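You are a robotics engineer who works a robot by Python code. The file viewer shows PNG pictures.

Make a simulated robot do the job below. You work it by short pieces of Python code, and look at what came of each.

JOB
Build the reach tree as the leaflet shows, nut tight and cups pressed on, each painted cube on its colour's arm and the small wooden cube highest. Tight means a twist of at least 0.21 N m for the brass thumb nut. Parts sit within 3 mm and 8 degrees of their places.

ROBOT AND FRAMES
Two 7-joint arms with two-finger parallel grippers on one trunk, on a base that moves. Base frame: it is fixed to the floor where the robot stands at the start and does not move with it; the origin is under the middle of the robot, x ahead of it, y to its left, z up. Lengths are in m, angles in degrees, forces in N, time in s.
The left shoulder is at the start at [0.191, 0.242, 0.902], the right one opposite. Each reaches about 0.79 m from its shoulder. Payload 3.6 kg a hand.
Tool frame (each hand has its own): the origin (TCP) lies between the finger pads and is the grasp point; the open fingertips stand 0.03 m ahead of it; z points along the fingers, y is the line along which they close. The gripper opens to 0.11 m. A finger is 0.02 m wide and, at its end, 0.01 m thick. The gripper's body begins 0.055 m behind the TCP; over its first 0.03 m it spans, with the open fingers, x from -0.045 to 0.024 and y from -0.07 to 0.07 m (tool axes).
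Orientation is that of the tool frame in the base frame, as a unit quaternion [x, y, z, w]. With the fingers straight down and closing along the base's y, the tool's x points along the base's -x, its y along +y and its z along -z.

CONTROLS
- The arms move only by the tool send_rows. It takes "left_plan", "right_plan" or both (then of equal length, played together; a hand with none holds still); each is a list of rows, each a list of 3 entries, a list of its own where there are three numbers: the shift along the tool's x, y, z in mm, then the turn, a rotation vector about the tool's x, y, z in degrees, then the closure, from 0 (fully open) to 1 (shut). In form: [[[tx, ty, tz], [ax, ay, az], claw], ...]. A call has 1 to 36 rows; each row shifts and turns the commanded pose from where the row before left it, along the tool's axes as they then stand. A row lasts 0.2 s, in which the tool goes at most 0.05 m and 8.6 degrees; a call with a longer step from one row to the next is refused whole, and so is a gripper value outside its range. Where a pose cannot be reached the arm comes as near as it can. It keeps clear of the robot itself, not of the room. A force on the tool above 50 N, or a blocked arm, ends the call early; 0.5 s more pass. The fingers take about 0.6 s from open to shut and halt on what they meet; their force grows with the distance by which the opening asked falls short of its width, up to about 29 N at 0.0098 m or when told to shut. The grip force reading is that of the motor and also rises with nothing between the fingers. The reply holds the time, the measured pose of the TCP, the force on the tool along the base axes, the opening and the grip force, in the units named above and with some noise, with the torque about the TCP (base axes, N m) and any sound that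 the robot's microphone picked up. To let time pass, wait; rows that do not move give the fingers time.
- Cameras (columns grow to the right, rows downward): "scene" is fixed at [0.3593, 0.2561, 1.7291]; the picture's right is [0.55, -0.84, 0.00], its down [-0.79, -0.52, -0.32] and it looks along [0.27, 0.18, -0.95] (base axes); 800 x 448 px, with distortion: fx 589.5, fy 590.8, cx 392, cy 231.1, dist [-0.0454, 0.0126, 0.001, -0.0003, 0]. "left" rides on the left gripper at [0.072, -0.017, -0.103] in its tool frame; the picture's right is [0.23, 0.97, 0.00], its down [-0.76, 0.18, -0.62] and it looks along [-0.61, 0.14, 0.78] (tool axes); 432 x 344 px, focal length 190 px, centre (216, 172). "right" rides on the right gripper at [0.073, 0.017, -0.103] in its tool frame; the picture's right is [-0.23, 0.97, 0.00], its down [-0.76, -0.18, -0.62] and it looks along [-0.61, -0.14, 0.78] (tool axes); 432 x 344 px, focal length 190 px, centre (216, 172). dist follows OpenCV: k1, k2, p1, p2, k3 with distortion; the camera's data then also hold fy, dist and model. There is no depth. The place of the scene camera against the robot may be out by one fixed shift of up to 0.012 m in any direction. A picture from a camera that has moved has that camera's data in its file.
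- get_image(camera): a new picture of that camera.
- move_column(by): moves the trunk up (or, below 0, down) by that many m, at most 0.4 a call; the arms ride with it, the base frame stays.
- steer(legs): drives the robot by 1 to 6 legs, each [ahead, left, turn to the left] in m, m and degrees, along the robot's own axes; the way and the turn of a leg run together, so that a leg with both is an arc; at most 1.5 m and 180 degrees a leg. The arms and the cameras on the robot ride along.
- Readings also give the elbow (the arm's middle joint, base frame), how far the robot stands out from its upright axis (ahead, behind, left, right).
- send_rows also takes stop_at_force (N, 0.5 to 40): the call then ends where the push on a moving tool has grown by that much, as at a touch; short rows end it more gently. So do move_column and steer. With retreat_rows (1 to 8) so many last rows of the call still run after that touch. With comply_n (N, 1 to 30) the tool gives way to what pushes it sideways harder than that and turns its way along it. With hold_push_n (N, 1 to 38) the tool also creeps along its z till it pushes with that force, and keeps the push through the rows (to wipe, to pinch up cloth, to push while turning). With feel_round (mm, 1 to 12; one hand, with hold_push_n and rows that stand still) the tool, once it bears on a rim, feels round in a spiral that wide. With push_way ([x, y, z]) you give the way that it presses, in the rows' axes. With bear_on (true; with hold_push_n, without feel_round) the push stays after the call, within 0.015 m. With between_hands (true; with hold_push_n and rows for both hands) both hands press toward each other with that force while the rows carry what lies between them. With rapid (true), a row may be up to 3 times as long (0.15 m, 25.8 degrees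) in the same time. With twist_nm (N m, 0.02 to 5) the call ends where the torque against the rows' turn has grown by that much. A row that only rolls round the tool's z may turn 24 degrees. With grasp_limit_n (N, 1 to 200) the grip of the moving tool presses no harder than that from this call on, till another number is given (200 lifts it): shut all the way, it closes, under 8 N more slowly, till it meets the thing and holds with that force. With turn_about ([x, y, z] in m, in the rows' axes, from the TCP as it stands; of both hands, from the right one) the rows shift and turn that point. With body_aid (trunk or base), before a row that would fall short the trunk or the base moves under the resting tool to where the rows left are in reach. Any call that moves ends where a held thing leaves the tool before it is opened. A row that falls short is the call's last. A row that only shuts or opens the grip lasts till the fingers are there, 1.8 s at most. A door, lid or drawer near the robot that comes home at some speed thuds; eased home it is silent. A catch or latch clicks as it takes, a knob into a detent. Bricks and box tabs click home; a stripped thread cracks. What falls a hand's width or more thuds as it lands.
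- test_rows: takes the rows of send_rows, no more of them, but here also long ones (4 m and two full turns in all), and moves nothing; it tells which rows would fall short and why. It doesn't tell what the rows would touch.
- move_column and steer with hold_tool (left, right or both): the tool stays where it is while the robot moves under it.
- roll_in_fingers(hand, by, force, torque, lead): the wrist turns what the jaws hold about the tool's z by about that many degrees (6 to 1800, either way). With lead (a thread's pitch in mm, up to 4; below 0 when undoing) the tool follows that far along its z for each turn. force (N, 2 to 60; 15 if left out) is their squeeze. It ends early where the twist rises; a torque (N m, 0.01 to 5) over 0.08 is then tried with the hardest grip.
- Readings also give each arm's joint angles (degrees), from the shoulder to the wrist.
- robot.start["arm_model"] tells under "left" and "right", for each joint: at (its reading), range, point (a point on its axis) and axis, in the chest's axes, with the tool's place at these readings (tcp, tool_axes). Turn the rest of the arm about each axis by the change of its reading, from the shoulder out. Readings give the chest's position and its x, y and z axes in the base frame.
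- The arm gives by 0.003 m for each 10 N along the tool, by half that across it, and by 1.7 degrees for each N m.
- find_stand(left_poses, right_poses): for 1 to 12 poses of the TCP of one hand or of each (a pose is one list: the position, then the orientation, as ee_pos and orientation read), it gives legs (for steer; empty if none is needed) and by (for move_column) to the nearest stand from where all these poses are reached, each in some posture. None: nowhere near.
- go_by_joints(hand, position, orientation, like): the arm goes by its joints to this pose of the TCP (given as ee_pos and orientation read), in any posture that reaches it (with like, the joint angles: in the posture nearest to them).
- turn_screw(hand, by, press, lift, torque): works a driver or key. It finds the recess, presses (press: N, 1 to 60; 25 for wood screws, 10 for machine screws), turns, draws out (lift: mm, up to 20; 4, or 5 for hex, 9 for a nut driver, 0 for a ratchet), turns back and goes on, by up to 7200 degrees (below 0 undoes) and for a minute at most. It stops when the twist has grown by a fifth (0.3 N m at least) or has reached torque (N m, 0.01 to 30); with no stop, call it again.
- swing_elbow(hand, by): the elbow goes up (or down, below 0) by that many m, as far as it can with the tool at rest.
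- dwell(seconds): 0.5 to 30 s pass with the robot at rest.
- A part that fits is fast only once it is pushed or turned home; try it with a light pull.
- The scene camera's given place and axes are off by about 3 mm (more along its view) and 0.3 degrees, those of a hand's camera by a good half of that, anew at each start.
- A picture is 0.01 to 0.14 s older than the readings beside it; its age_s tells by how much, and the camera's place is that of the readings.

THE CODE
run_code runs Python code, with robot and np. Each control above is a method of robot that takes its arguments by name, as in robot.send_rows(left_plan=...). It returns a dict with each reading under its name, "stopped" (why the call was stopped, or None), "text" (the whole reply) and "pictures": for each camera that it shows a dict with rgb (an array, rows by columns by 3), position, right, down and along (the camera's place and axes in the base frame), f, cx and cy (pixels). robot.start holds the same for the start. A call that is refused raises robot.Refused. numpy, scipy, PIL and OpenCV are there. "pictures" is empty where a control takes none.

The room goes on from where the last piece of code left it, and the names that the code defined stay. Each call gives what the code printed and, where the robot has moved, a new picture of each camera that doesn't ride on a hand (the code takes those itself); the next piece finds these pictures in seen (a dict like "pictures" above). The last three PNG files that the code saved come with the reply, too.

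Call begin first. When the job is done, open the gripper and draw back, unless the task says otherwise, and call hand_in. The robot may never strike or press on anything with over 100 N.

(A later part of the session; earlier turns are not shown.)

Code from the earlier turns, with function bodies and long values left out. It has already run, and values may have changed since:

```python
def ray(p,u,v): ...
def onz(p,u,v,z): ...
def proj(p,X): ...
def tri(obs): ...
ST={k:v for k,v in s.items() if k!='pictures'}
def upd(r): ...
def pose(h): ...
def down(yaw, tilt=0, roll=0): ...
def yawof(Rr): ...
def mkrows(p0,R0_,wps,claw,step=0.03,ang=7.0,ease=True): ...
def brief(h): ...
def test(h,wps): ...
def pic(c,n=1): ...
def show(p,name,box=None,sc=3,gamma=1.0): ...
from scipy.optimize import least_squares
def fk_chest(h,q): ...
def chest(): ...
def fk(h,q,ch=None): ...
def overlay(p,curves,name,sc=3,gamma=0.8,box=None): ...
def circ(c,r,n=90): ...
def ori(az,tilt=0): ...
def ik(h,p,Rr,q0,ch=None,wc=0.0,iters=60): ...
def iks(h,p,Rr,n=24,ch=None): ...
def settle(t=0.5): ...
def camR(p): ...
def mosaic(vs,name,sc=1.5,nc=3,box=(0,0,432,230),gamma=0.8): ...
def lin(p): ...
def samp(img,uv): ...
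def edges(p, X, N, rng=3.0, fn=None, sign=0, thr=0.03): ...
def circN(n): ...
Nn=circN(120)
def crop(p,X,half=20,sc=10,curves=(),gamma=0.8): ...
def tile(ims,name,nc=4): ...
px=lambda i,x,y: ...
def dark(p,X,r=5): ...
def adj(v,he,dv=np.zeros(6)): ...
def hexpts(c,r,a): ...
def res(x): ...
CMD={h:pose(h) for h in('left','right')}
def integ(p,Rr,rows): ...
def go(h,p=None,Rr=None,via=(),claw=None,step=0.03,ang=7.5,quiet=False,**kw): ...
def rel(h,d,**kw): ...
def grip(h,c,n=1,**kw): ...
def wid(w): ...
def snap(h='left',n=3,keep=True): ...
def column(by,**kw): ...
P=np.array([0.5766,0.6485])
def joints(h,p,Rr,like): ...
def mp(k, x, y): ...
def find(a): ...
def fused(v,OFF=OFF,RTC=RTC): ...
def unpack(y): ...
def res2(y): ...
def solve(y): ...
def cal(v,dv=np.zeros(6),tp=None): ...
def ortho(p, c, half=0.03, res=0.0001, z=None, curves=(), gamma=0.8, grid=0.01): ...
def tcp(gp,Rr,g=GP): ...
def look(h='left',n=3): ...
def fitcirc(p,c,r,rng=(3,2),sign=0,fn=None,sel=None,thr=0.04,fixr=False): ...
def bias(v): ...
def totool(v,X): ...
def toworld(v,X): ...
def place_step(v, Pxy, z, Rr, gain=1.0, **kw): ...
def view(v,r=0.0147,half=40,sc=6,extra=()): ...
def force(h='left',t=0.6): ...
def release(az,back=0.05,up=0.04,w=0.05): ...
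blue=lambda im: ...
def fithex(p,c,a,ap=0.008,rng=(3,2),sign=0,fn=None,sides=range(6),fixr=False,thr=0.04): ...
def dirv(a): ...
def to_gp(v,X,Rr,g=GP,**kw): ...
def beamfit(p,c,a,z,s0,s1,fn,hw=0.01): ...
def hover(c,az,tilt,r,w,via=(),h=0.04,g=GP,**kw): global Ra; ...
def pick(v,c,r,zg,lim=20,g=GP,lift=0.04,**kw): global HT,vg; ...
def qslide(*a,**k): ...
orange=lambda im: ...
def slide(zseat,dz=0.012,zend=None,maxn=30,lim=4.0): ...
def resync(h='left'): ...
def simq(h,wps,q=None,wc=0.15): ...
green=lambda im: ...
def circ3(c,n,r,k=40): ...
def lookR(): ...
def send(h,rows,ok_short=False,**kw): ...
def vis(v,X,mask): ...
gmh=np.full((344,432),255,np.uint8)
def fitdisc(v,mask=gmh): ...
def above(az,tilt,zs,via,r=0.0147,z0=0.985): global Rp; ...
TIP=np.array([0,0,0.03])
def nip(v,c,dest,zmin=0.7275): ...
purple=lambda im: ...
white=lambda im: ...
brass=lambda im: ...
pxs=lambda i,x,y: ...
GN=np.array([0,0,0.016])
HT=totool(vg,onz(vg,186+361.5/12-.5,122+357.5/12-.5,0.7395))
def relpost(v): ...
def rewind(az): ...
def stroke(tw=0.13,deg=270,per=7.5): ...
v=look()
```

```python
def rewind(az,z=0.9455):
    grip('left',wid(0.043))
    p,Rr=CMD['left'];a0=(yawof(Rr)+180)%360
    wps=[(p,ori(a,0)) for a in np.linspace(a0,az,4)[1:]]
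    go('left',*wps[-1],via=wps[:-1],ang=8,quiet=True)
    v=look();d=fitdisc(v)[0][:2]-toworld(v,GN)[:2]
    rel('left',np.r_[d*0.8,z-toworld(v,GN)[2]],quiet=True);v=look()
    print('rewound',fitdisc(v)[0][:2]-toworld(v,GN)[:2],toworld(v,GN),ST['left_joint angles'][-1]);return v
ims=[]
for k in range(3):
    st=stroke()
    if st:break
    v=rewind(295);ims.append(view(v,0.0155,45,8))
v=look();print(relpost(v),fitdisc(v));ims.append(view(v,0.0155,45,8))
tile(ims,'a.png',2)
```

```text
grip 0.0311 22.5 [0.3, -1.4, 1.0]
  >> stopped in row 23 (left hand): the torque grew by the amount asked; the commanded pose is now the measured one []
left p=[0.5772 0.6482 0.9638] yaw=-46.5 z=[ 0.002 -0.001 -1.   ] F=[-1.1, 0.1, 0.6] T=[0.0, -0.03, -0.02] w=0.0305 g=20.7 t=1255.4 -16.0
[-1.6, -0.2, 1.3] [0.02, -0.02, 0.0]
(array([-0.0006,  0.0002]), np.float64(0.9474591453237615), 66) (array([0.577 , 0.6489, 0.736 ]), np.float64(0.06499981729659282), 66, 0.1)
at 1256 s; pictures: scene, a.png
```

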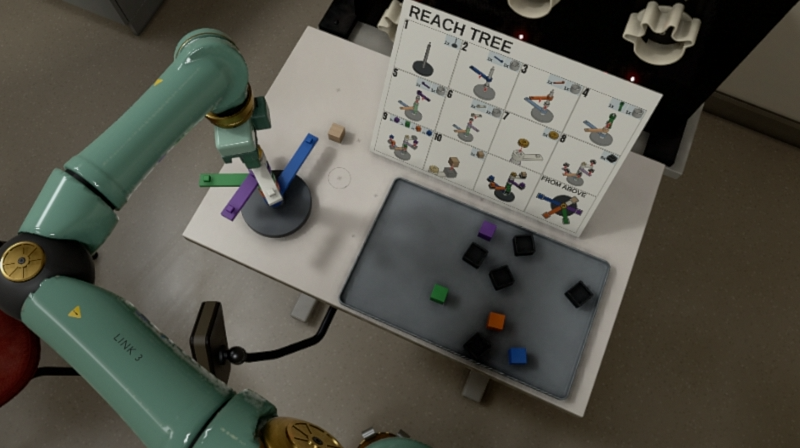

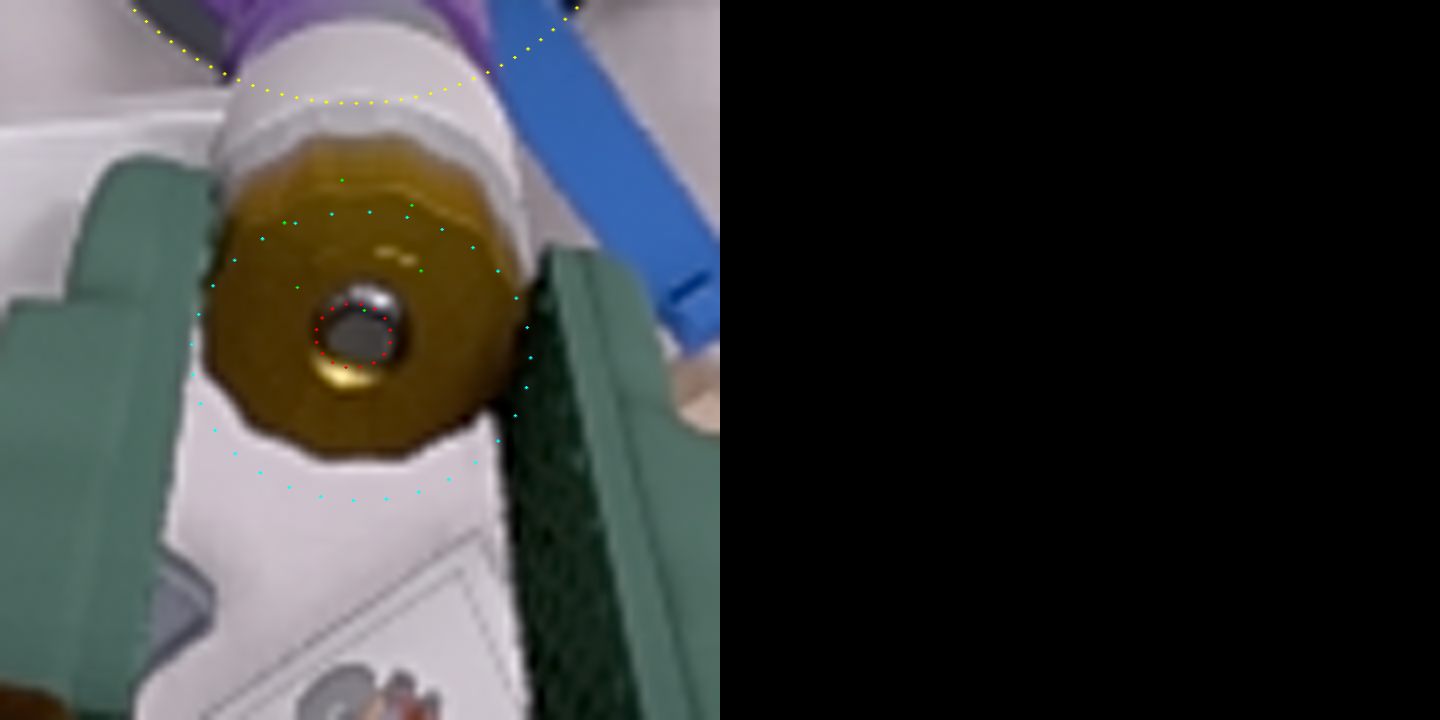

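```python
def armdirs(v):
    out={}
    for n,a,z,s0,s1,fn in[('blue',5,0.761,0.06,0.12,blue),('orange',65,0.799,0.06,0.1,orange),('green',125,0.838,0.05,0.085,green),('purple',185,0.876,0.04,0.07,purple)]:
        Xs=np.array([[*P,z]])+np.outer([s0,s1],dirv(a))
        if vis(v,Xs,gmh).all(): out[n]=beamfit(v,fitdisc(v)[0],a,z,s0,s1,fn)
    return out
grip('left',wid(0.04))
v=look();d=fitdisc(v)[0][:2]-toworld(v,GN)[:2];rel('left',np.r_[d*0.7,0.9448-toworld(v,GN)[2]],quiet=True)
v=look();print(toworld(v,TIP),armdirs(v));va=v
def torque(n=4):
    T=[];F=[]
    for i in range(n): settle(0.5);T.append(ST['left_ft_torque']);F.append(ST['left_wrist_force'])
    return np.mean(T,0),np.mean(F,0)
print('free',torque())
grip('left',1,n=2,grasp_limit_n=200);print(torque())
for k in range(8):
    r=send('left',[[[0,0,0],[0,0,0.75],1.0]]*4,twist_nm=0.3)
    T,F=torque(3);print(round(yawof(pose('left')[1]),1),'T',np.round(T,3),'F',np.round(F,1),ST['left_gripper_width'],r['stopped'])
    if abs(T[2])>0.26 or r['stopped']:break
v=look();print(armdirs(v));tile([view(va,0.0155,60,6),view(v,0.0155,60,6)],'a.png',2)
```

```text
grip 0.0396 0.1 [-0.4, -0.4, 0.3]
[0.5765 0.6485 0.9308] {'orange': (np.float64(64.8), np.float64(0.0111), 40), 'green': (np.float64(124.0), np.float64(0.0107), 40), 'purple': (np.float64(182.8), np.float64(0.0112), 40)}
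free (array([-0.0025,  0.0025,  0.005 ]), array([-0.15 , -0.025,  0.325]))
grip 0.0304 28.6 [-0.2, 0.7, 1.1]
(array([ 0.    , -0.015 ,  0.0175]), array([0.625, 1.25 , 1.075]))
-49.3 T [ 0.013 -0.017  0.1  ] F [ 1.6  1.4 -0.2] 0.0304 None
-52.2 T [-0.003  0.     0.087] F [1.8 2.  1.6] 0.0304 None
-55.0 T [ 0.017 -0.03   0.09 ] F [-1.1 -0.2  0.9] 0.0304 None
-58.2 T [ 0.033 -0.043  0.047] F [-3.9  1.9  0.3] 0.0304 None
-61.3 T [ 0.023 -0.037  0.097] F [-2.9  1.7 -0.1] 0.0304 None
-64.3 T [ 0.033 -0.043  0.113] F [-2.  -1.6 -3. ] 0.0304 None
-67.2 T [-0.053 -0.013  0.107] F [ 0.3  3.3 -0.1] 0.0304 None
-70.2 T [ 0.    -0.013  0.1  ] F [2.1 1.  0.1] 0.0304 None
{'blue': (np.float64(4.8), np.float64(0.011), 40), 'orange': (np.float64(64.8), np.float64(0.011), 40), 'green': (np.float64(123.7), np.float64(0.0107), 40), 'purple': (np.float64(183.1), np.float64(0.0102), 20)}
at 1284 s; pictures: scene, a.png
```

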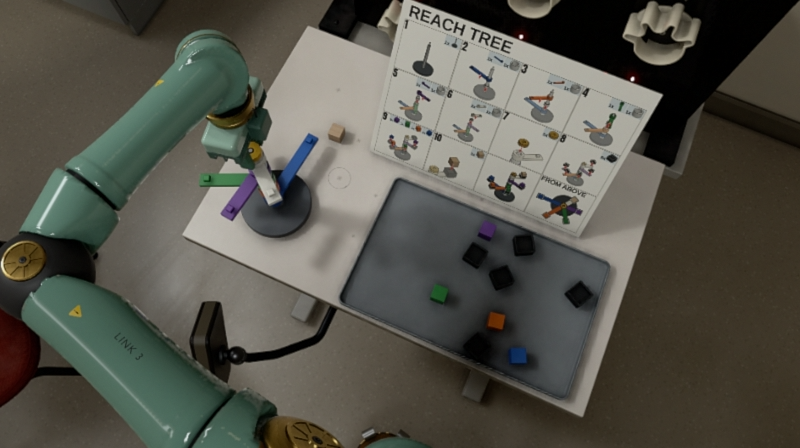

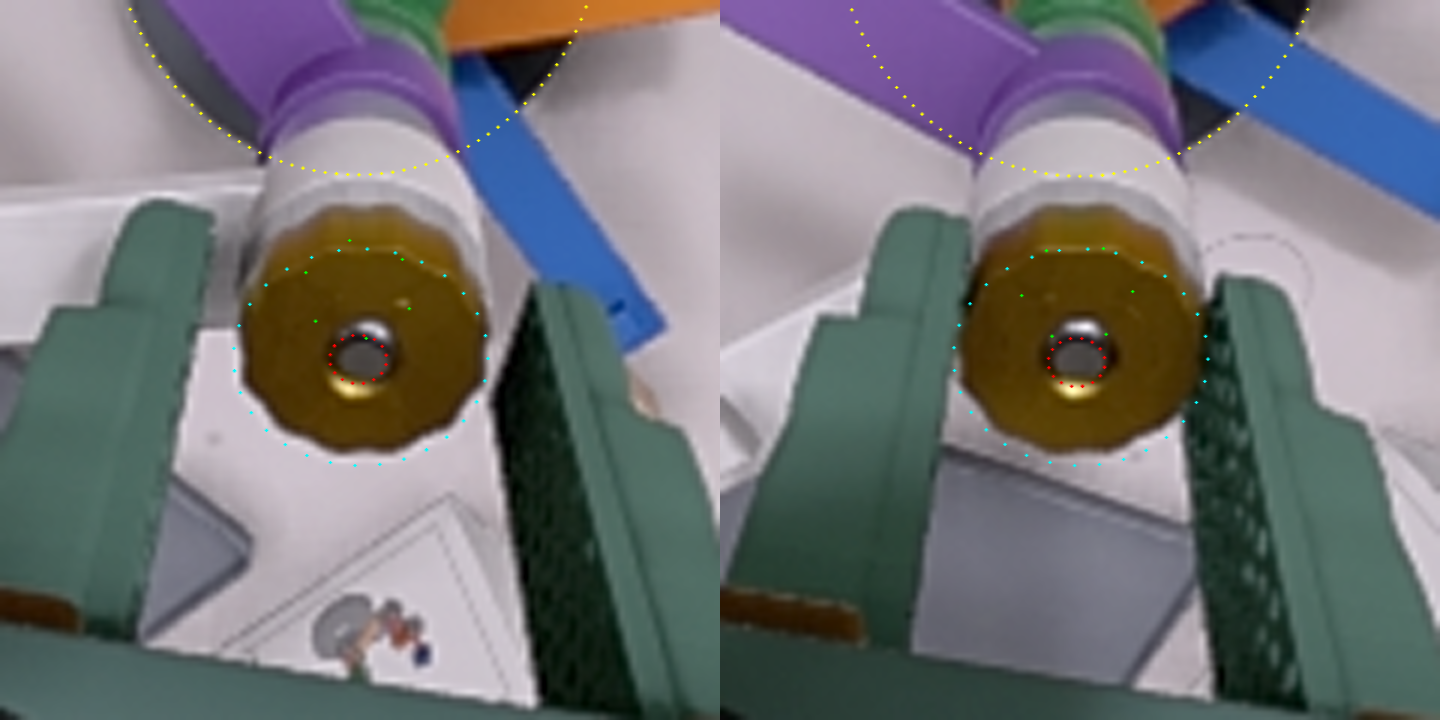

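```python
for k in range(8):
    r=send('left',[[[0,0,0.003],[0,0,1.0],1.0]]*6,twist_nm=0.25)
    T0=ST['left_ft_torque'][2]
    T,F=torque(3);print(round(yawof(pose('left')[1]),1),T0,'T',np.round(T,3),'F',np.round(F,1),ST['left_gripper_width'],r['stopped'])
    v=look(n=1);ad=armdirs(v);print('   ',{k:float(x[0]) for k,x in ad.items()})
    if abs(T[2])>0.26 or r['stopped'] or ('orange' in ad and ad['orange'][0]<62):break
tile([view(v,0.0155,60,6)],'a.png',1)
```

```text
-76.4 0.13 T [ 0.003 -0.02   0.093] F [-1.8 -0.6 -0.4] 0.0304 None
    {'blue': 4.7, 'orange': 64.8, 'green': 123.8, 'purple': 182.4}
-82.5 0.17 T [0.023 0.027 0.083] F [-0.5  3.3 -0.5] 0.0304 None
    {'blue': 4.6, 'orange': 64.7, 'green': 123.9, 'purple': 182.4}
-88.5 0.19 T [-0.013 -0.033  0.103] F [-1.9 -1.  -0.1] 0.0304 None
    {'blue': 4.5, 'orange': 64.6, 'green': 123.7, 'purple': 182.3}
-94.4 0.12 T [ 0.013 -0.033  0.11 ] F [0.3 1.9 0.3] 0.0304 None
    {'blue': 4.5, 'orange': 64.6, 'green': 123.9, 'purple': 182.5}
-100.4 0.21 T [ 0.023 -0.023  0.107] F [0.8 2.  0.1] 0.0304 None
    {'blue': 4.6, 'orange': 64.7, 'green': 123.7, 'purple': 182.1}
-106.5 0.18 T [-0.017 -0.063  0.13 ] F [-3.5  1.8 -0.1] 0.0304 None
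    {'blue': 4.5, 'green': 123.6}
-112.4 0.16 T [ 0.007 -0.01   0.107] F [-1.9 -2.   0.4] 0.0304 None
    {'blue': 4.6, 'green': 123.5}
-118.2 0.16 T [-0.007 -0.017  0.093] F [-2.2 -1.2  0.2] 0.0304 None
    {'blue': 4.6, 'green': 123.8}
at 1313 s; pictures: scene, a.png
```

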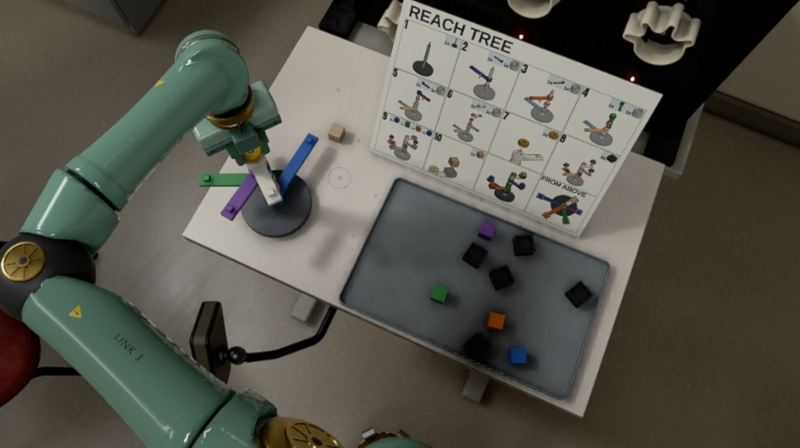

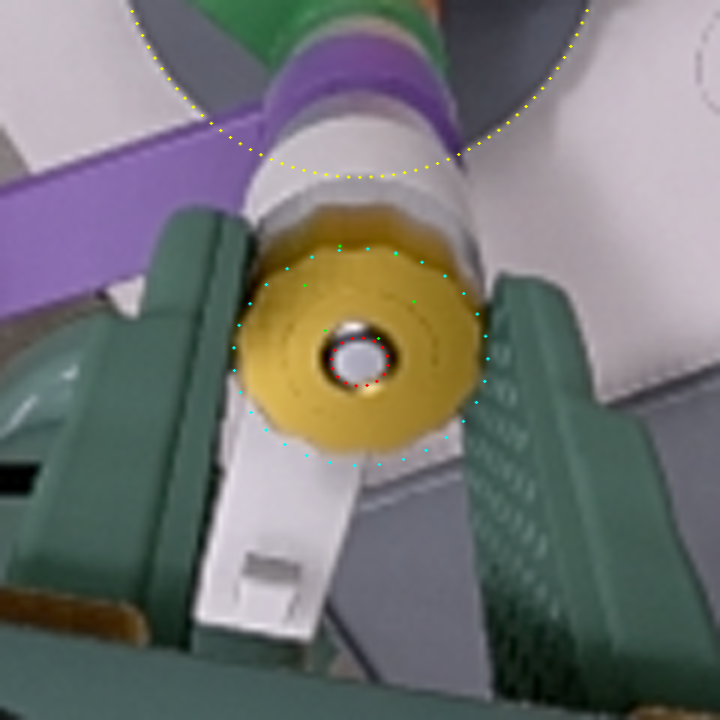

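```python
def lobes(v,z=0.9425):
    c=fitcirc(v,np.r_[toworld(v,GN)[:2],z],0.015,fn=brass,sign=-1,sel=Nn@dirv(yawof(v['R'])+180)<-0.2,fixr=True)[0]
    N=circN(240);E,n,ok=edges(v,c+0.015*N,N,2.5,fn=brass,sign=-1)
    ok&=N@dirv(yawof(v['R'])+180)<-0.35
    Q=np.array([onz(v,*e,z) for e in E[ok]])-c;th=np.arctan2(Q[:,1],Q[:,0]);rr=np.linalg.norm(Q,axis=1)
    A_=np.stack([th*0+1,np.cos(th),np.sin(th),np.cos(12*th),np.sin(12*th)],1);k=np.linalg.lstsq(A_,rr,rcond=None)[0]
    ph=np.degrees(np.arctan2(k[4],k[3]))/12
    return round(ph%30,1),round((ph-yawof(v['R']))%30,1),round(np.hypot(k[3],k[4])*1000,2)
print('before',lobes(va),'now',lobes(v))
a0=(yawof(CMD['left'][1])+180)%360
v=rewind(a0+210,0.9448);print(lobes(v),armdirs(v))
grip('left',1,n=2,grasp_limit_n=200)
r=send('left',[[[0,0,0.005],[0,0,3.0],1.0]]*36,twist_nm=0.27);print(brief('left'))
T,F=torque(3);v=look();print(T,F,lobes(v),armdirs(v))
tile([view(v,0.0155,60,6)],'a.png',1)
```

```text
before (np.float64(12.9), np.float64(29.3), np.float64(0.29)) now (np.float64(2.0), np.float64(0.2), np.float64(0.26))
grip 0.0433 0.0 [0.4, -0.5, 0.7]
rewound [-0.0005  0.0001] [0.5766 0.6482 0.9445] 121.0
(np.float64(29.7), np.float64(28.2), np.float64(0.16)) {'blue': (np.float64(4.8), np.float64(0.0108), 40), 'purple': (np.float64(183.1), np.float64(0.011), 40)}
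grip 0.0305 28.9 [-0.6, 1.5, 0.0]
  >> stopped in row 13 (left hand): the torque grew by the amount asked; the commanded pose is now the measured one []
left p=[0.5762 0.6479 0.9604] yaw=58.3 z=[ 0.003  0.004 -1.   ] F=[-0.8, -0.1, -0.2] T=[-0.04, 0.01, 0.0] w=0.0306 g=29.3 t=1325.8
[0.0267 0.0367 0.02  ] [-0.4    -1.0333  0.3333] (np.float64(27.2), np.float64(28.7), np.float64(0.26)) {'blue': (np.float64(4.8), np.float64(0.0107), 40), 'purple': (np.float64(183.1), np.float64(0.011), 40)}
at 1328 s; pictures: scene, a.png
```

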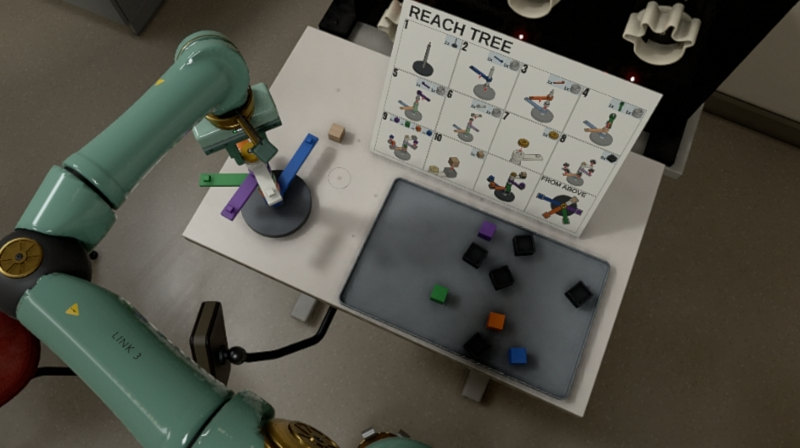

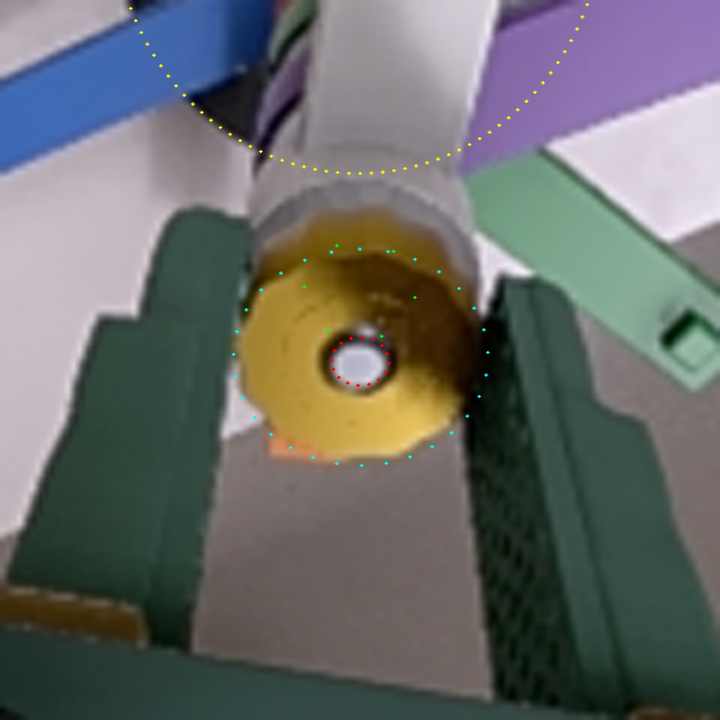

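```python
v0=look();print(armdirs(v0),yawof(v0['R']))
print(torque(3))
r=send('left',[[[0,0,1.0*1.25/360],[0,0,1.0],1.0]]*20,twist_nm=0.29)
print(r['stopped'],brief('left'),ST['left_ft_torque'])
print(r['text'][:900])
v1=look();print(armdirs(v1),yawof(v1['R']))
tile([overlay(v0,[],None,2),overlay(v1,[],None,2)],'a.png',2)
```

```text
{'blue': (np.float64(4.8), np.float64(0.0107), 40), 'purple': (np.float64(183.2), np.float64(0.0109), 40)} 58.42856298981104
(array([0.0133, 0.08  , 0.0467]), array([-0.5333, -1.5   ,  0.0333]))
  >> stopped in row 4 (left hand): the torque grew by the amount asked; the commanded pose is now the measured one []
stopped in row 4 (left hand): the torque grew by the amount asked; the commanded pose is now the measured one left p=[0.5767 0.6474 0.9602] yaw=57.4 z=[-0.     0.004 -1.   ] F=[-1.5, -0.9, 0.0] T=[0.01, 0.02, -0.03] w=0.0306 g=29.1 t=1330.9 [0.01, 0.02, -0.03]
t: 1330.9
left_ee_pos: [0.5767, 0.6474, 0.9602]
left_orientation: [-0.48, 0.877, 0.002, 0.001]
left_wrist_force: [-1.5, -0.9, 0.0]
left_ft_torque: [0.01, 0.02, -0.03]
left_gripper_width: 0.0306
left_finger_force: 29.1
left_joint angles: [20.0, 93.9, -19.5, 90.8, 123.4, -97.9, 86.7]
left_elbow: [0.2908, 0.6128, 1.1916]
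right_ee_pos: [0.5459, -0.2177, 1.0239]
right_orientation: [0.949, 0.311, 0.033, -0.047]
right_wrist_force: [-0.2, -0.5, 1.2]
right_ft_torque: [0.01, 0.0, 0.01]
right_gripper_width: 0.11
right_finger_force: 0.2
right_joint angles: [75.2, 72.3, -55.2, 135.6, -125.8, 119.8, -15.4]
right_elbow: [0.3795, -0.4696, 1.1426]
left joints allow a turn about the tool's z of: [260.0, -120.0]
trunk travel left (down, up): [-0.292, 0.472]
robot x, y, heading: [0.186, 0.0595, 0.1]
stands out: [0.446, 0.328, 0.644, 0.602]
chest position: [0.2466, 0.0612, 1.1791]
chest axes: [[0.9878, -0.00
{'blue': (np.float64(4.7), np.float64(0.0107), 40), 'purple': (np.float64(183.5), np.float64(0.0109), 40)} 57.387041960368585
at 1331 s; pictures: scene, a.png
```

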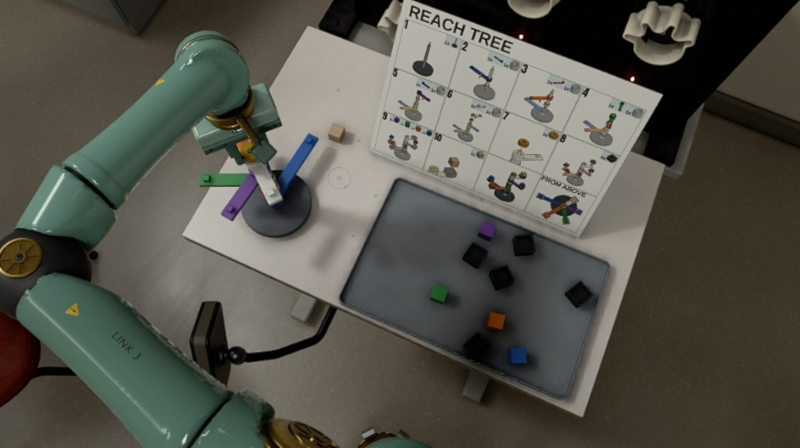

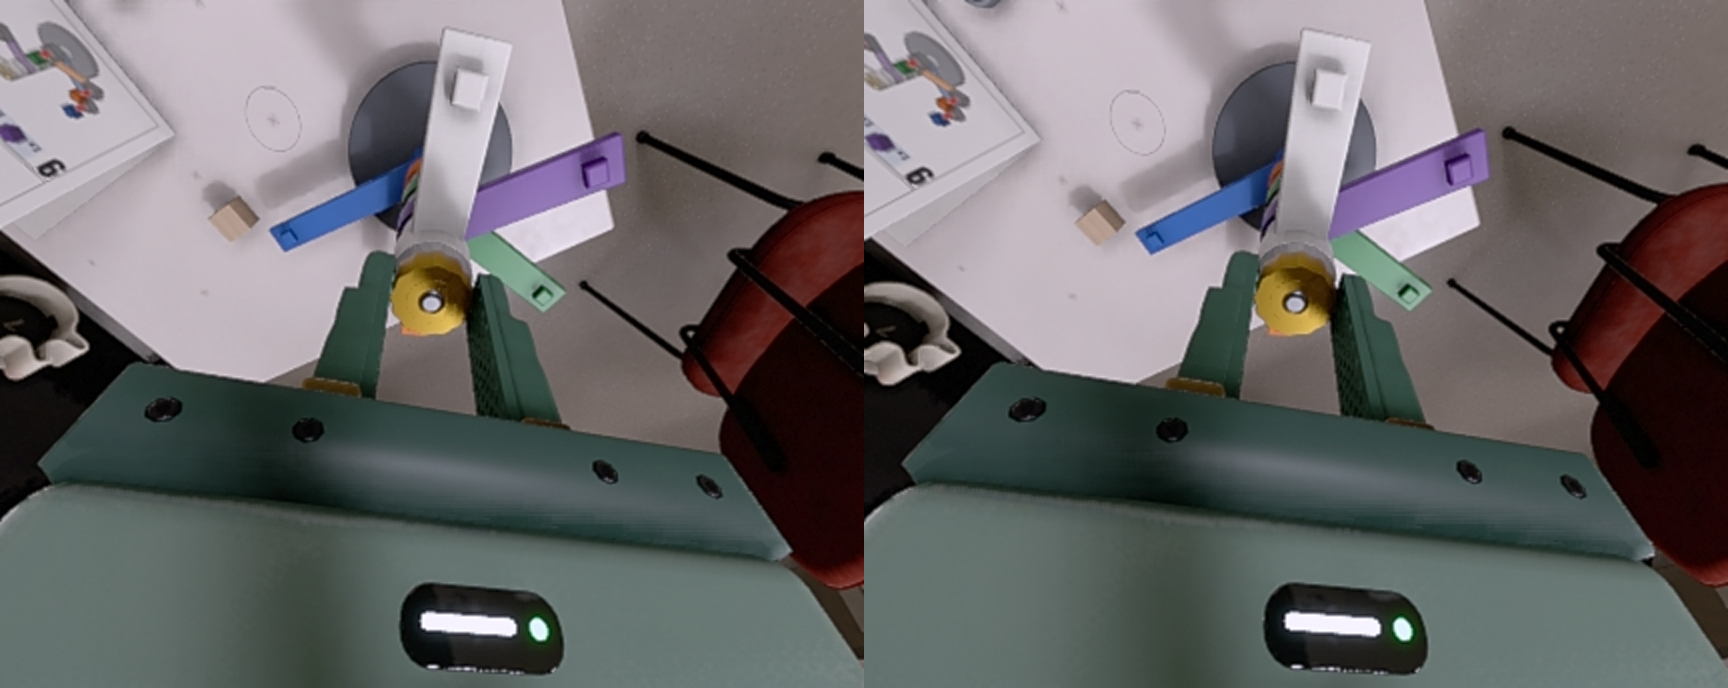

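```python
T0=torque(3)[0];print(T0)
for i in range(4):
    r=send('left',[[[0,0,0],[0,0,0.5],1.0]],twist_nm=0.33)
    a=ST['left_ft_torque'][2]
    T,F=torque(2)
    print(i,r['stopped'],a,T,F,yawof(look(n=1)['R']))
    if r['stopped'] or min(a,T[2])-T0[2]>0.25: break
```

```text
[0.0067 0.03   0.0067]
0 None 0.08 [ 0.02 -0.04  0.04] [1.2  0.65 0.15] 56.99399401623479
1 None 0.22 [-0.015 -0.05   0.245] [ 1.8   1.45 -0.3 ] 56.976005347444534
2 None 0.47 [ 0.07 -0.02  0.47] [1.2  1.45 0.1 ] 56.66707520229824
at 1338 s; pictures: scene
```

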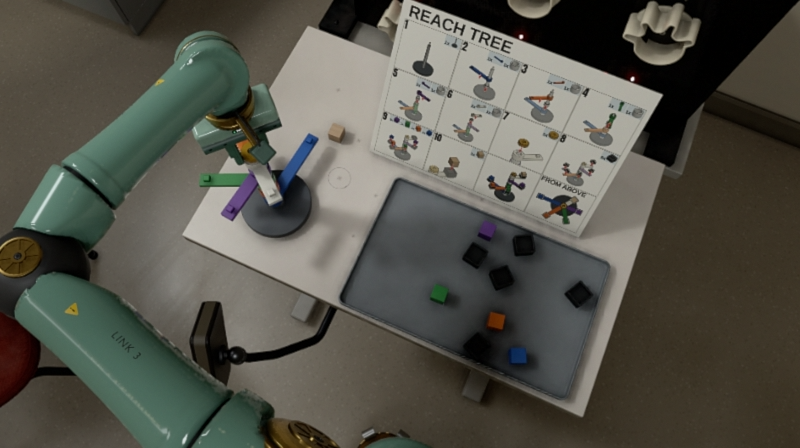

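```python
print([l for l in r['text'].split('\n') if 'sound' in l.lower() or 'crack' in l.lower() or 'heard' in l.lower()])
r=send('left',[[[0,0,0],[0,0,-0.8],1.0]]);print(ST['left_ft_torque'])
grip('left',wid(0.055))
resync()
rel('left',[0,0,0.05])
v=look();print(armdirs(v),fitdisc(v))
show(v,'a.png',sc=3,gamma=0.8)
```

```text
[]
[0.04, 0.03, 0.09]
grip 0.0556 0.1 [-0.1, -0.6, 0.3]
left p=[0.5768 0.6492 1.0122] yaw=56.7 z=[ 0.002  0.001 -1.   ] F=[1.1, 0.1, 0.4] T=[0.0, 0.0, 0.0] w=0.0556 g=0.0 t=1341.7 err [0.5 2.3 0.5] [-0.2 -0.1  0. ] el [0.29 0.61 1.21]
{'blue': (np.float64(4.7), np.float64(0.0106), 40), 'green': (np.float64(124.2), np.float64(0.0108), 40), 'purple': (np.float64(183.2), np.float64(0.0108), 40)} (array([0.5773, 0.6477, 0.736 ]), np.float64(0.06499986410805561), 59, 0.14)
at 1342 s; pictures: scene, a.png
```

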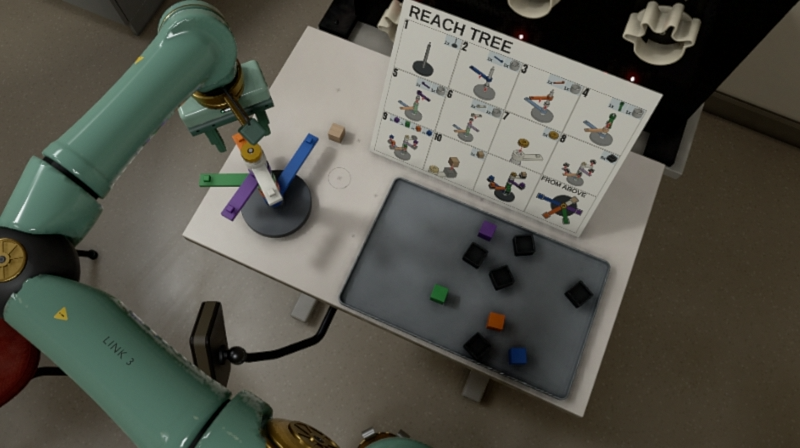

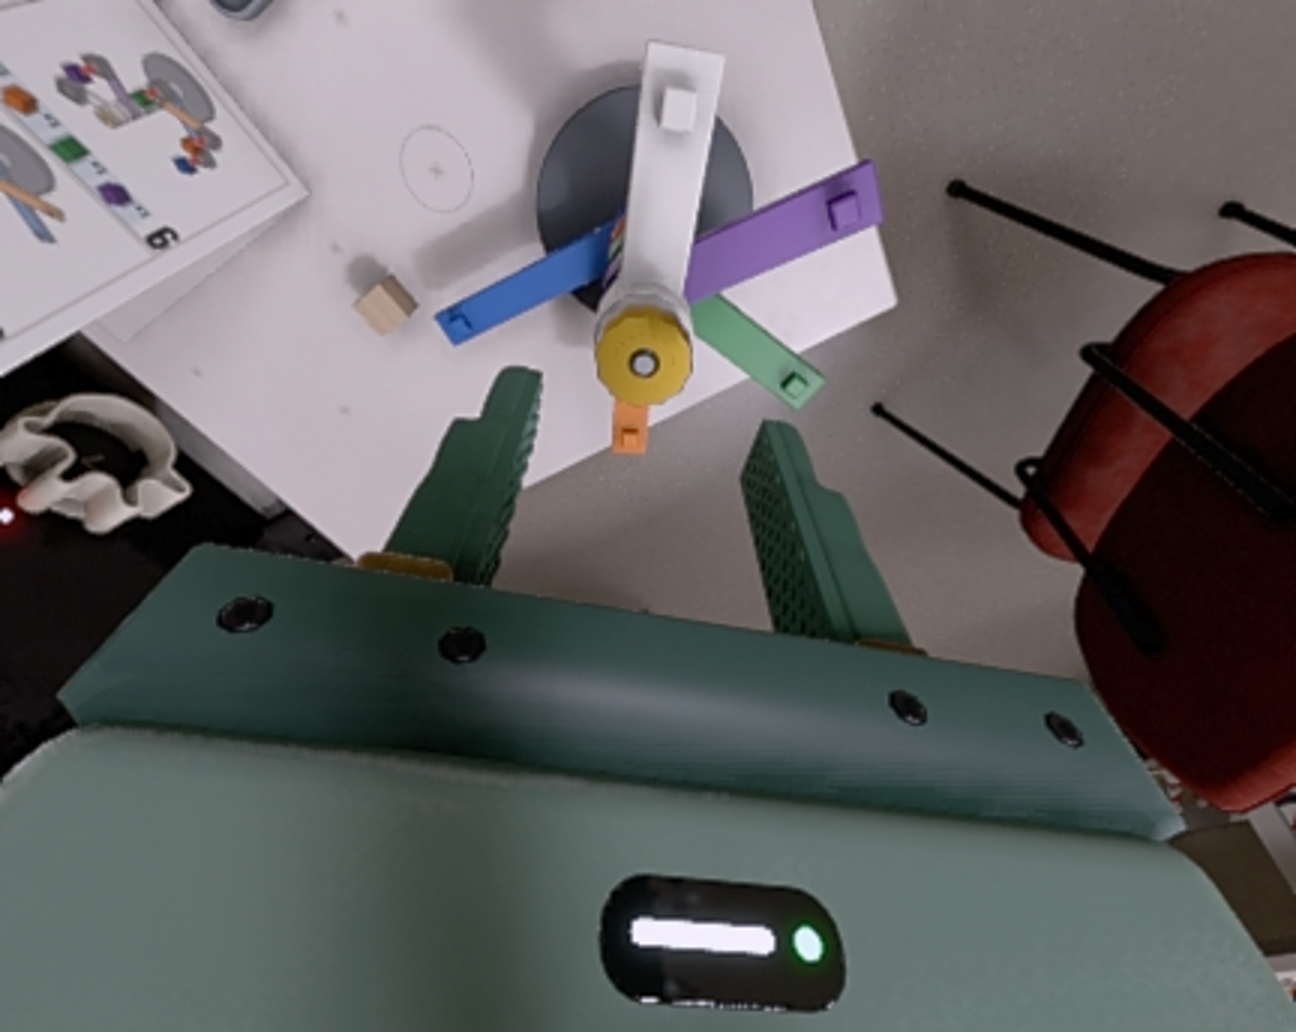

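```python
ARM={'blue':dict(a=4.7,hub=0.7757,r=0.126,fn=blue),'orange':dict(a=64.7,hub=0.814,r=0.114,fn=orange),'green':dict(a=124.0,hub=0.852,r=0.10,fn=green),'purple':dict(a=183.0,hub=0.8906,r=0.085,fn=purple),'white':dict(a=242,hub=0.9285,r=0.07,fn=white)}
def sq(c,a,hw,n=8,hl=None):
    hl=hl or hw
    d=dirv(a);e=dirv(a+90);t=np.linspace(-1,1,n)[:,None];c=np.array(c,float)
    return np.vstack([c+hl*d+t*hw*e,c+hw*e+t*hl*d,c-hl*d+t*hw*e,c-hw*e+t*hl*d])
ims=[]
vN=v
for n,A in ARM.items():
    c=np.r_[P,A['hub']-0.009]+A['r']*dirv(A['a'])
    ims.append(ortho(v,c,0.025,0.000125,curves=[(sq(c,A['a'],0.0045),(255,0,0))]))
tile(ims,'a.png',3)
```

```text
at 1342 s; pictures: a.png
```

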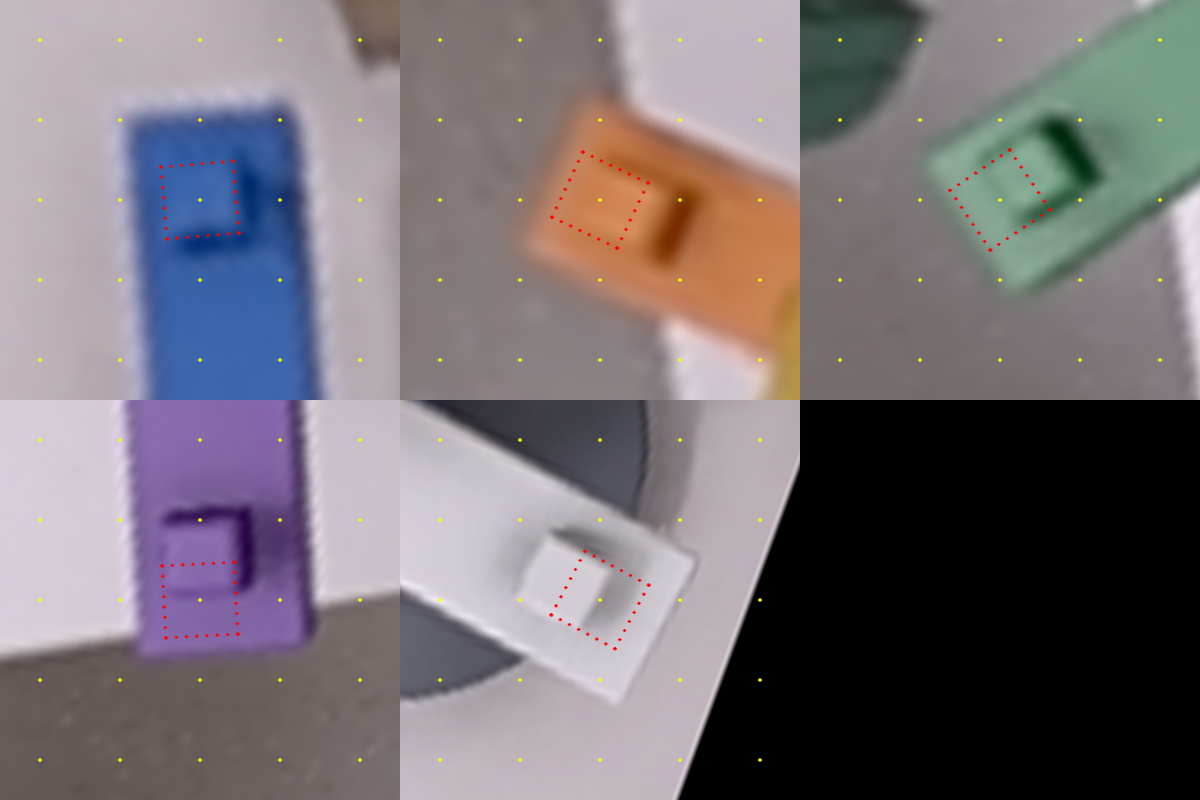

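```python
for n,r_ in zip(ARM,(0.125,0.110,0.095,0.080,0.065)): ARM[n]['r']=r_
wps=[(np.array([0.59,0.50,1.0]),ori(215)),(np.array([0.66,0.30,0.93]),ori(180)),(np.array([0.675,0.27,0.86]),ori(180))]
print(test('left',wps));simq('left',wps)
```

```text
every row is in reach
[  40.   78.  -21.  113.  132. -130.  110.] 0.0 el [0.33 0.61 1.13] wr [0.59 0.5  1.19]
[  65.   46.  -57.  109.  118. -131.  101.] 0.0 el [0.47 0.51 1.06] wr [0.66 0.3  1.12]
[  63.   40.  -64.  100.  103. -117.   92.] 0.0 el [0.48 0.48 1.04] wr [0.68 0.27 1.05]
at 1342 s; pictures: scene
```

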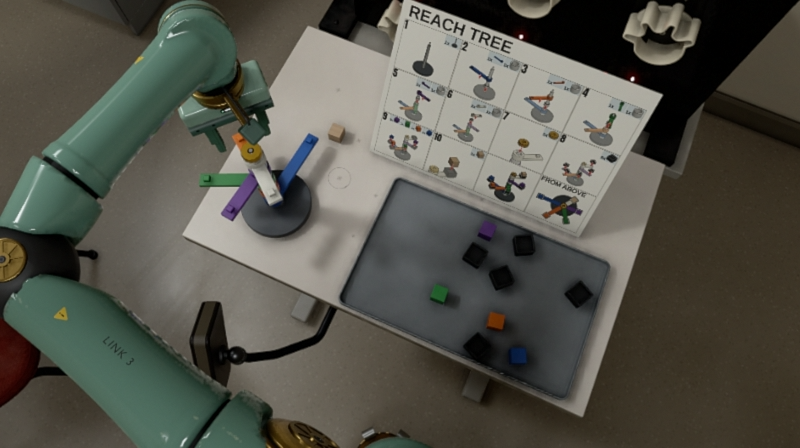

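```python
go('left',*wps[-1],via=wps[:-1],claw=wid(0.06))
vA=look(n=5);show(vA,'a.png',sc=3,gamma=0.6)
go('left',[0.69,0.30,0.81],ori(180))
vB=look(n=5);show(vB,'b.png',sc=3,gamma=0.6)
```

```text
left p=[0.6735 0.2695 0.8592] yaw=-0.1 z=[-0.004 -0.002 -1.   ] F=[0.7, -0.7, 0.2] T=[0.0, 0.02, 0.0] w=0.0592 g=0.0 t=1346.4 err [-1.5 -0.5 -0.8] [-0.1  0.2 -0.1] el [0.46 0.46 0.99]
left p=[0.6889 0.3028 0.8101] yaw=-0.1 z=[-0.004 -0.004 -1.   ] F=[-0.2, -0.4, -0.5] T=[0.03, -0.02, -0.02] w=0.0592 g=0.0 t=1348.1 err [-1.1  2.8  0.1] [-0.2  0.2 -0.1] el [0.44 0.45 0.97]
at 1349 s; pictures: scene, a.png, b.png
```

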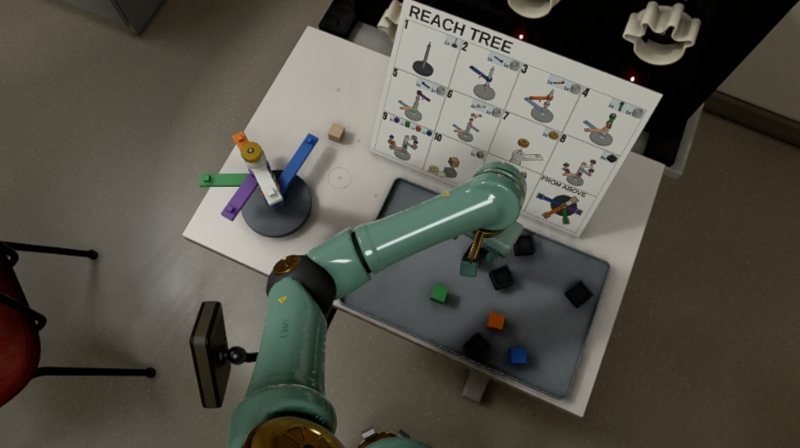

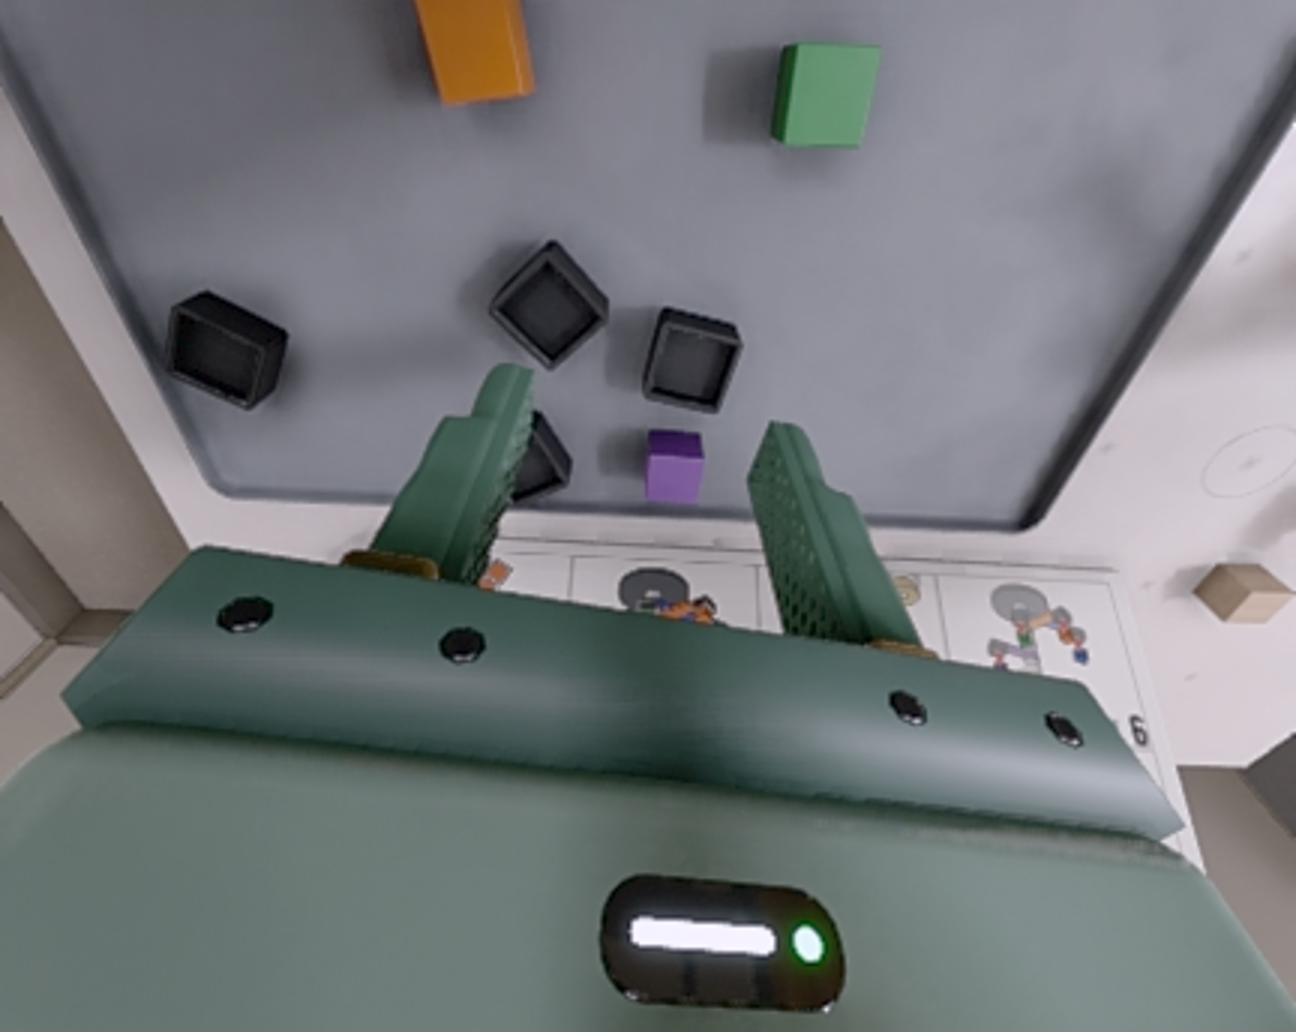

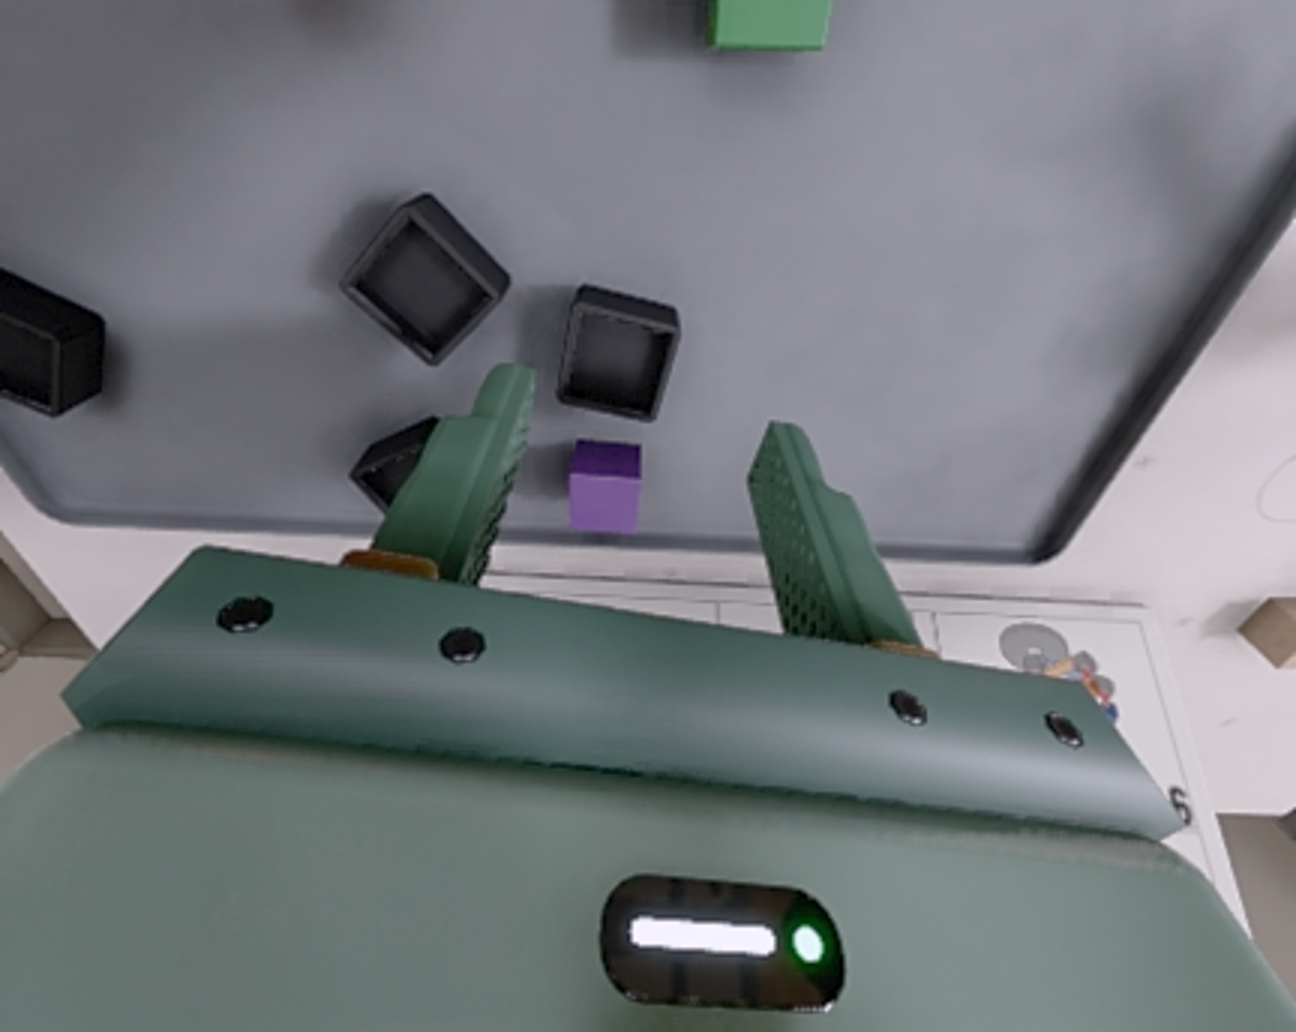

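```python
from scipy.spatial import ConvexHull
def boxc(x,y,a,hw,z0,z1):
    d=dirv(a);e=dirv(a+90);c=np.array([x,y,0.])
    S=[(1,1),(-1,1),(-1,-1),(1,-1)]
    return np.array([c+hw*(i*d+j*e)+[0,0,z] for z in(z0,z1) for i,j in S])
BE=[(i,(i+1)%4) for i in range(4)]+[(4+i,4+(i+1)%4) for i in range(4)]+[(i,i+4) for i in range(4)]
def boxpts(C,n=8,E=BE): return np.vstack([C[i]+np.linspace(0,1,n)[:,None]*(C[j]-C[i]) for i,j in E])
def edge2(img,uv,n,rng,sign,thr):
    ss=np.arange(-rng-1,rng+1.01,0.125)
    pr=samp(img,uv[:,None,:]+ss[None,:,None]*n[:,None,:])
    g=pr[:,12:]-pr[:,:-12]; sm=ss[6:-6]
    g=np.linalg.norm(g,axis=2) if not sign else sign*g.mean(2)
    k=g.argmax(1); gm=g.max(1)
    w=np.clip(g-0.6*gm[:,None],0,None)*(np.abs(sm[None]-sm[k][:,None])<1.3)
    off=(w*sm).sum(1)/(w.sum(1)+1e-12)
    ok=(gm>thr)&(k>1)&(k<len(sm)-2)&(uv[:,0]>3)&(uv[:,1]>3)&(uv[:,0]<img.shape[1]-4)&(uv[:,1]<img.shape[0]-4)
    return uv+off[:,None]*n,ok
def silh(v,C):
    uv=proj(v,C);h=ConvexHull(uv).vertices;out=[]
    for i,j in zip(h,np.roll(h,-1)):
        t=uv[j]-uv[i];L=np.linalg.norm(t)
        if L<5: continue
        n=np.array([t[1],-t[0]])/L
        if n@(uv[i]-uv.mean(0))<0:n=-n
        m=max(2,int(L/2))
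        for s in np.linspace(2.5/L,1-2.5/L,m): out.append((i,j,s,*n))
    o=np.array(out);return o[:,0].astype(int),o[:,1].astype(int),o[:,2:3],o[:,3:]
def fitsil(vs,mk,x0,free,fn=None,sign=1,thr=0.08,rngs=(6,3,2),sel=None):
    # mk(x)-> corners ; free: indices
    x=np.array(x0,float);free=list(free)
    if isinstance(vs,dict): vs=[vs]
    for g in rngs:
        D=[]
        for v in vs:
            C=mk(x);i,j,s,n=silh(v,C);X=C[i]+s*(C[j]-C[i])
            img=lin(v);img=fn(img)[...,None] if fn else img
            E,ok=edge2(img,proj(v,X),n,g,sign,thr)
            if sel is not None: ok&=sel(v,X,i,j)
            D.append((v,i[ok],j[ok],s[ok],n[ok],E[ok]))
        def f(y):
            z=x.copy();z[free]=y;C=mk(z)
            return np.concatenate([np.sum((proj(v,C[i]+s*(C[j]-C[i]))-E)*n,1) for v,i,j,s,n,E in D if len(i)])
        s_=least_squares(f,x[free],loss='cauchy',f_scale=0.3 if g<4 else 1.5,x_scale='jac');x[free]=s_.x
    return x,len(s_.fun),round(float(np.median(np.abs(s_.fun))),2)
mkb=lambda x:boxc(*x)
ims=[]
for x0 in([0.69,0.298,0,0.017,0.7235,0.742],[0.675,0.235,47,0.017,0.7235,0.742]):
    x,n,m=fitsil([vA,vB],mkb,x0,[0,1,2,3,5]);print(x,n,m)
    for v in(vA,vB):
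        print(fitsil(v,mkb,x,[0,1,2,3,5]))
        ims.append(crop(v,[x[0],x[1],0.735],35,9,[(boxpts(mkb(x)),(255,0,0))],gamma=0.5)[0])
tile(ims,'a.png',2)
```

```text
[ 0.6916  0.2933 -1.272   0.017   0.7235  0.7417] 116 0.13
(array([ 0.6913,  0.2928, -1.2654,  0.0165,  0.7235,  0.7442]), 55, 0.08)
(array([ 0.6912,  0.2935, -1.3742,  0.0167,  0.7235,  0.7428]), 59, 0.1)
[ 0.682   0.2334 53.7897  0.0171  0.7235  0.7418] 116 0.17
(array([ 0.6819,  0.2333, 53.7357,  0.0168,  0.7235,  0.7436]), 52, 0.09)
(array([ 0.6817,  0.2341, 53.9881,  0.0165,  0.7235,  0.7437]), 64, 0.09)
at 1349 s; pictures: a.png
```

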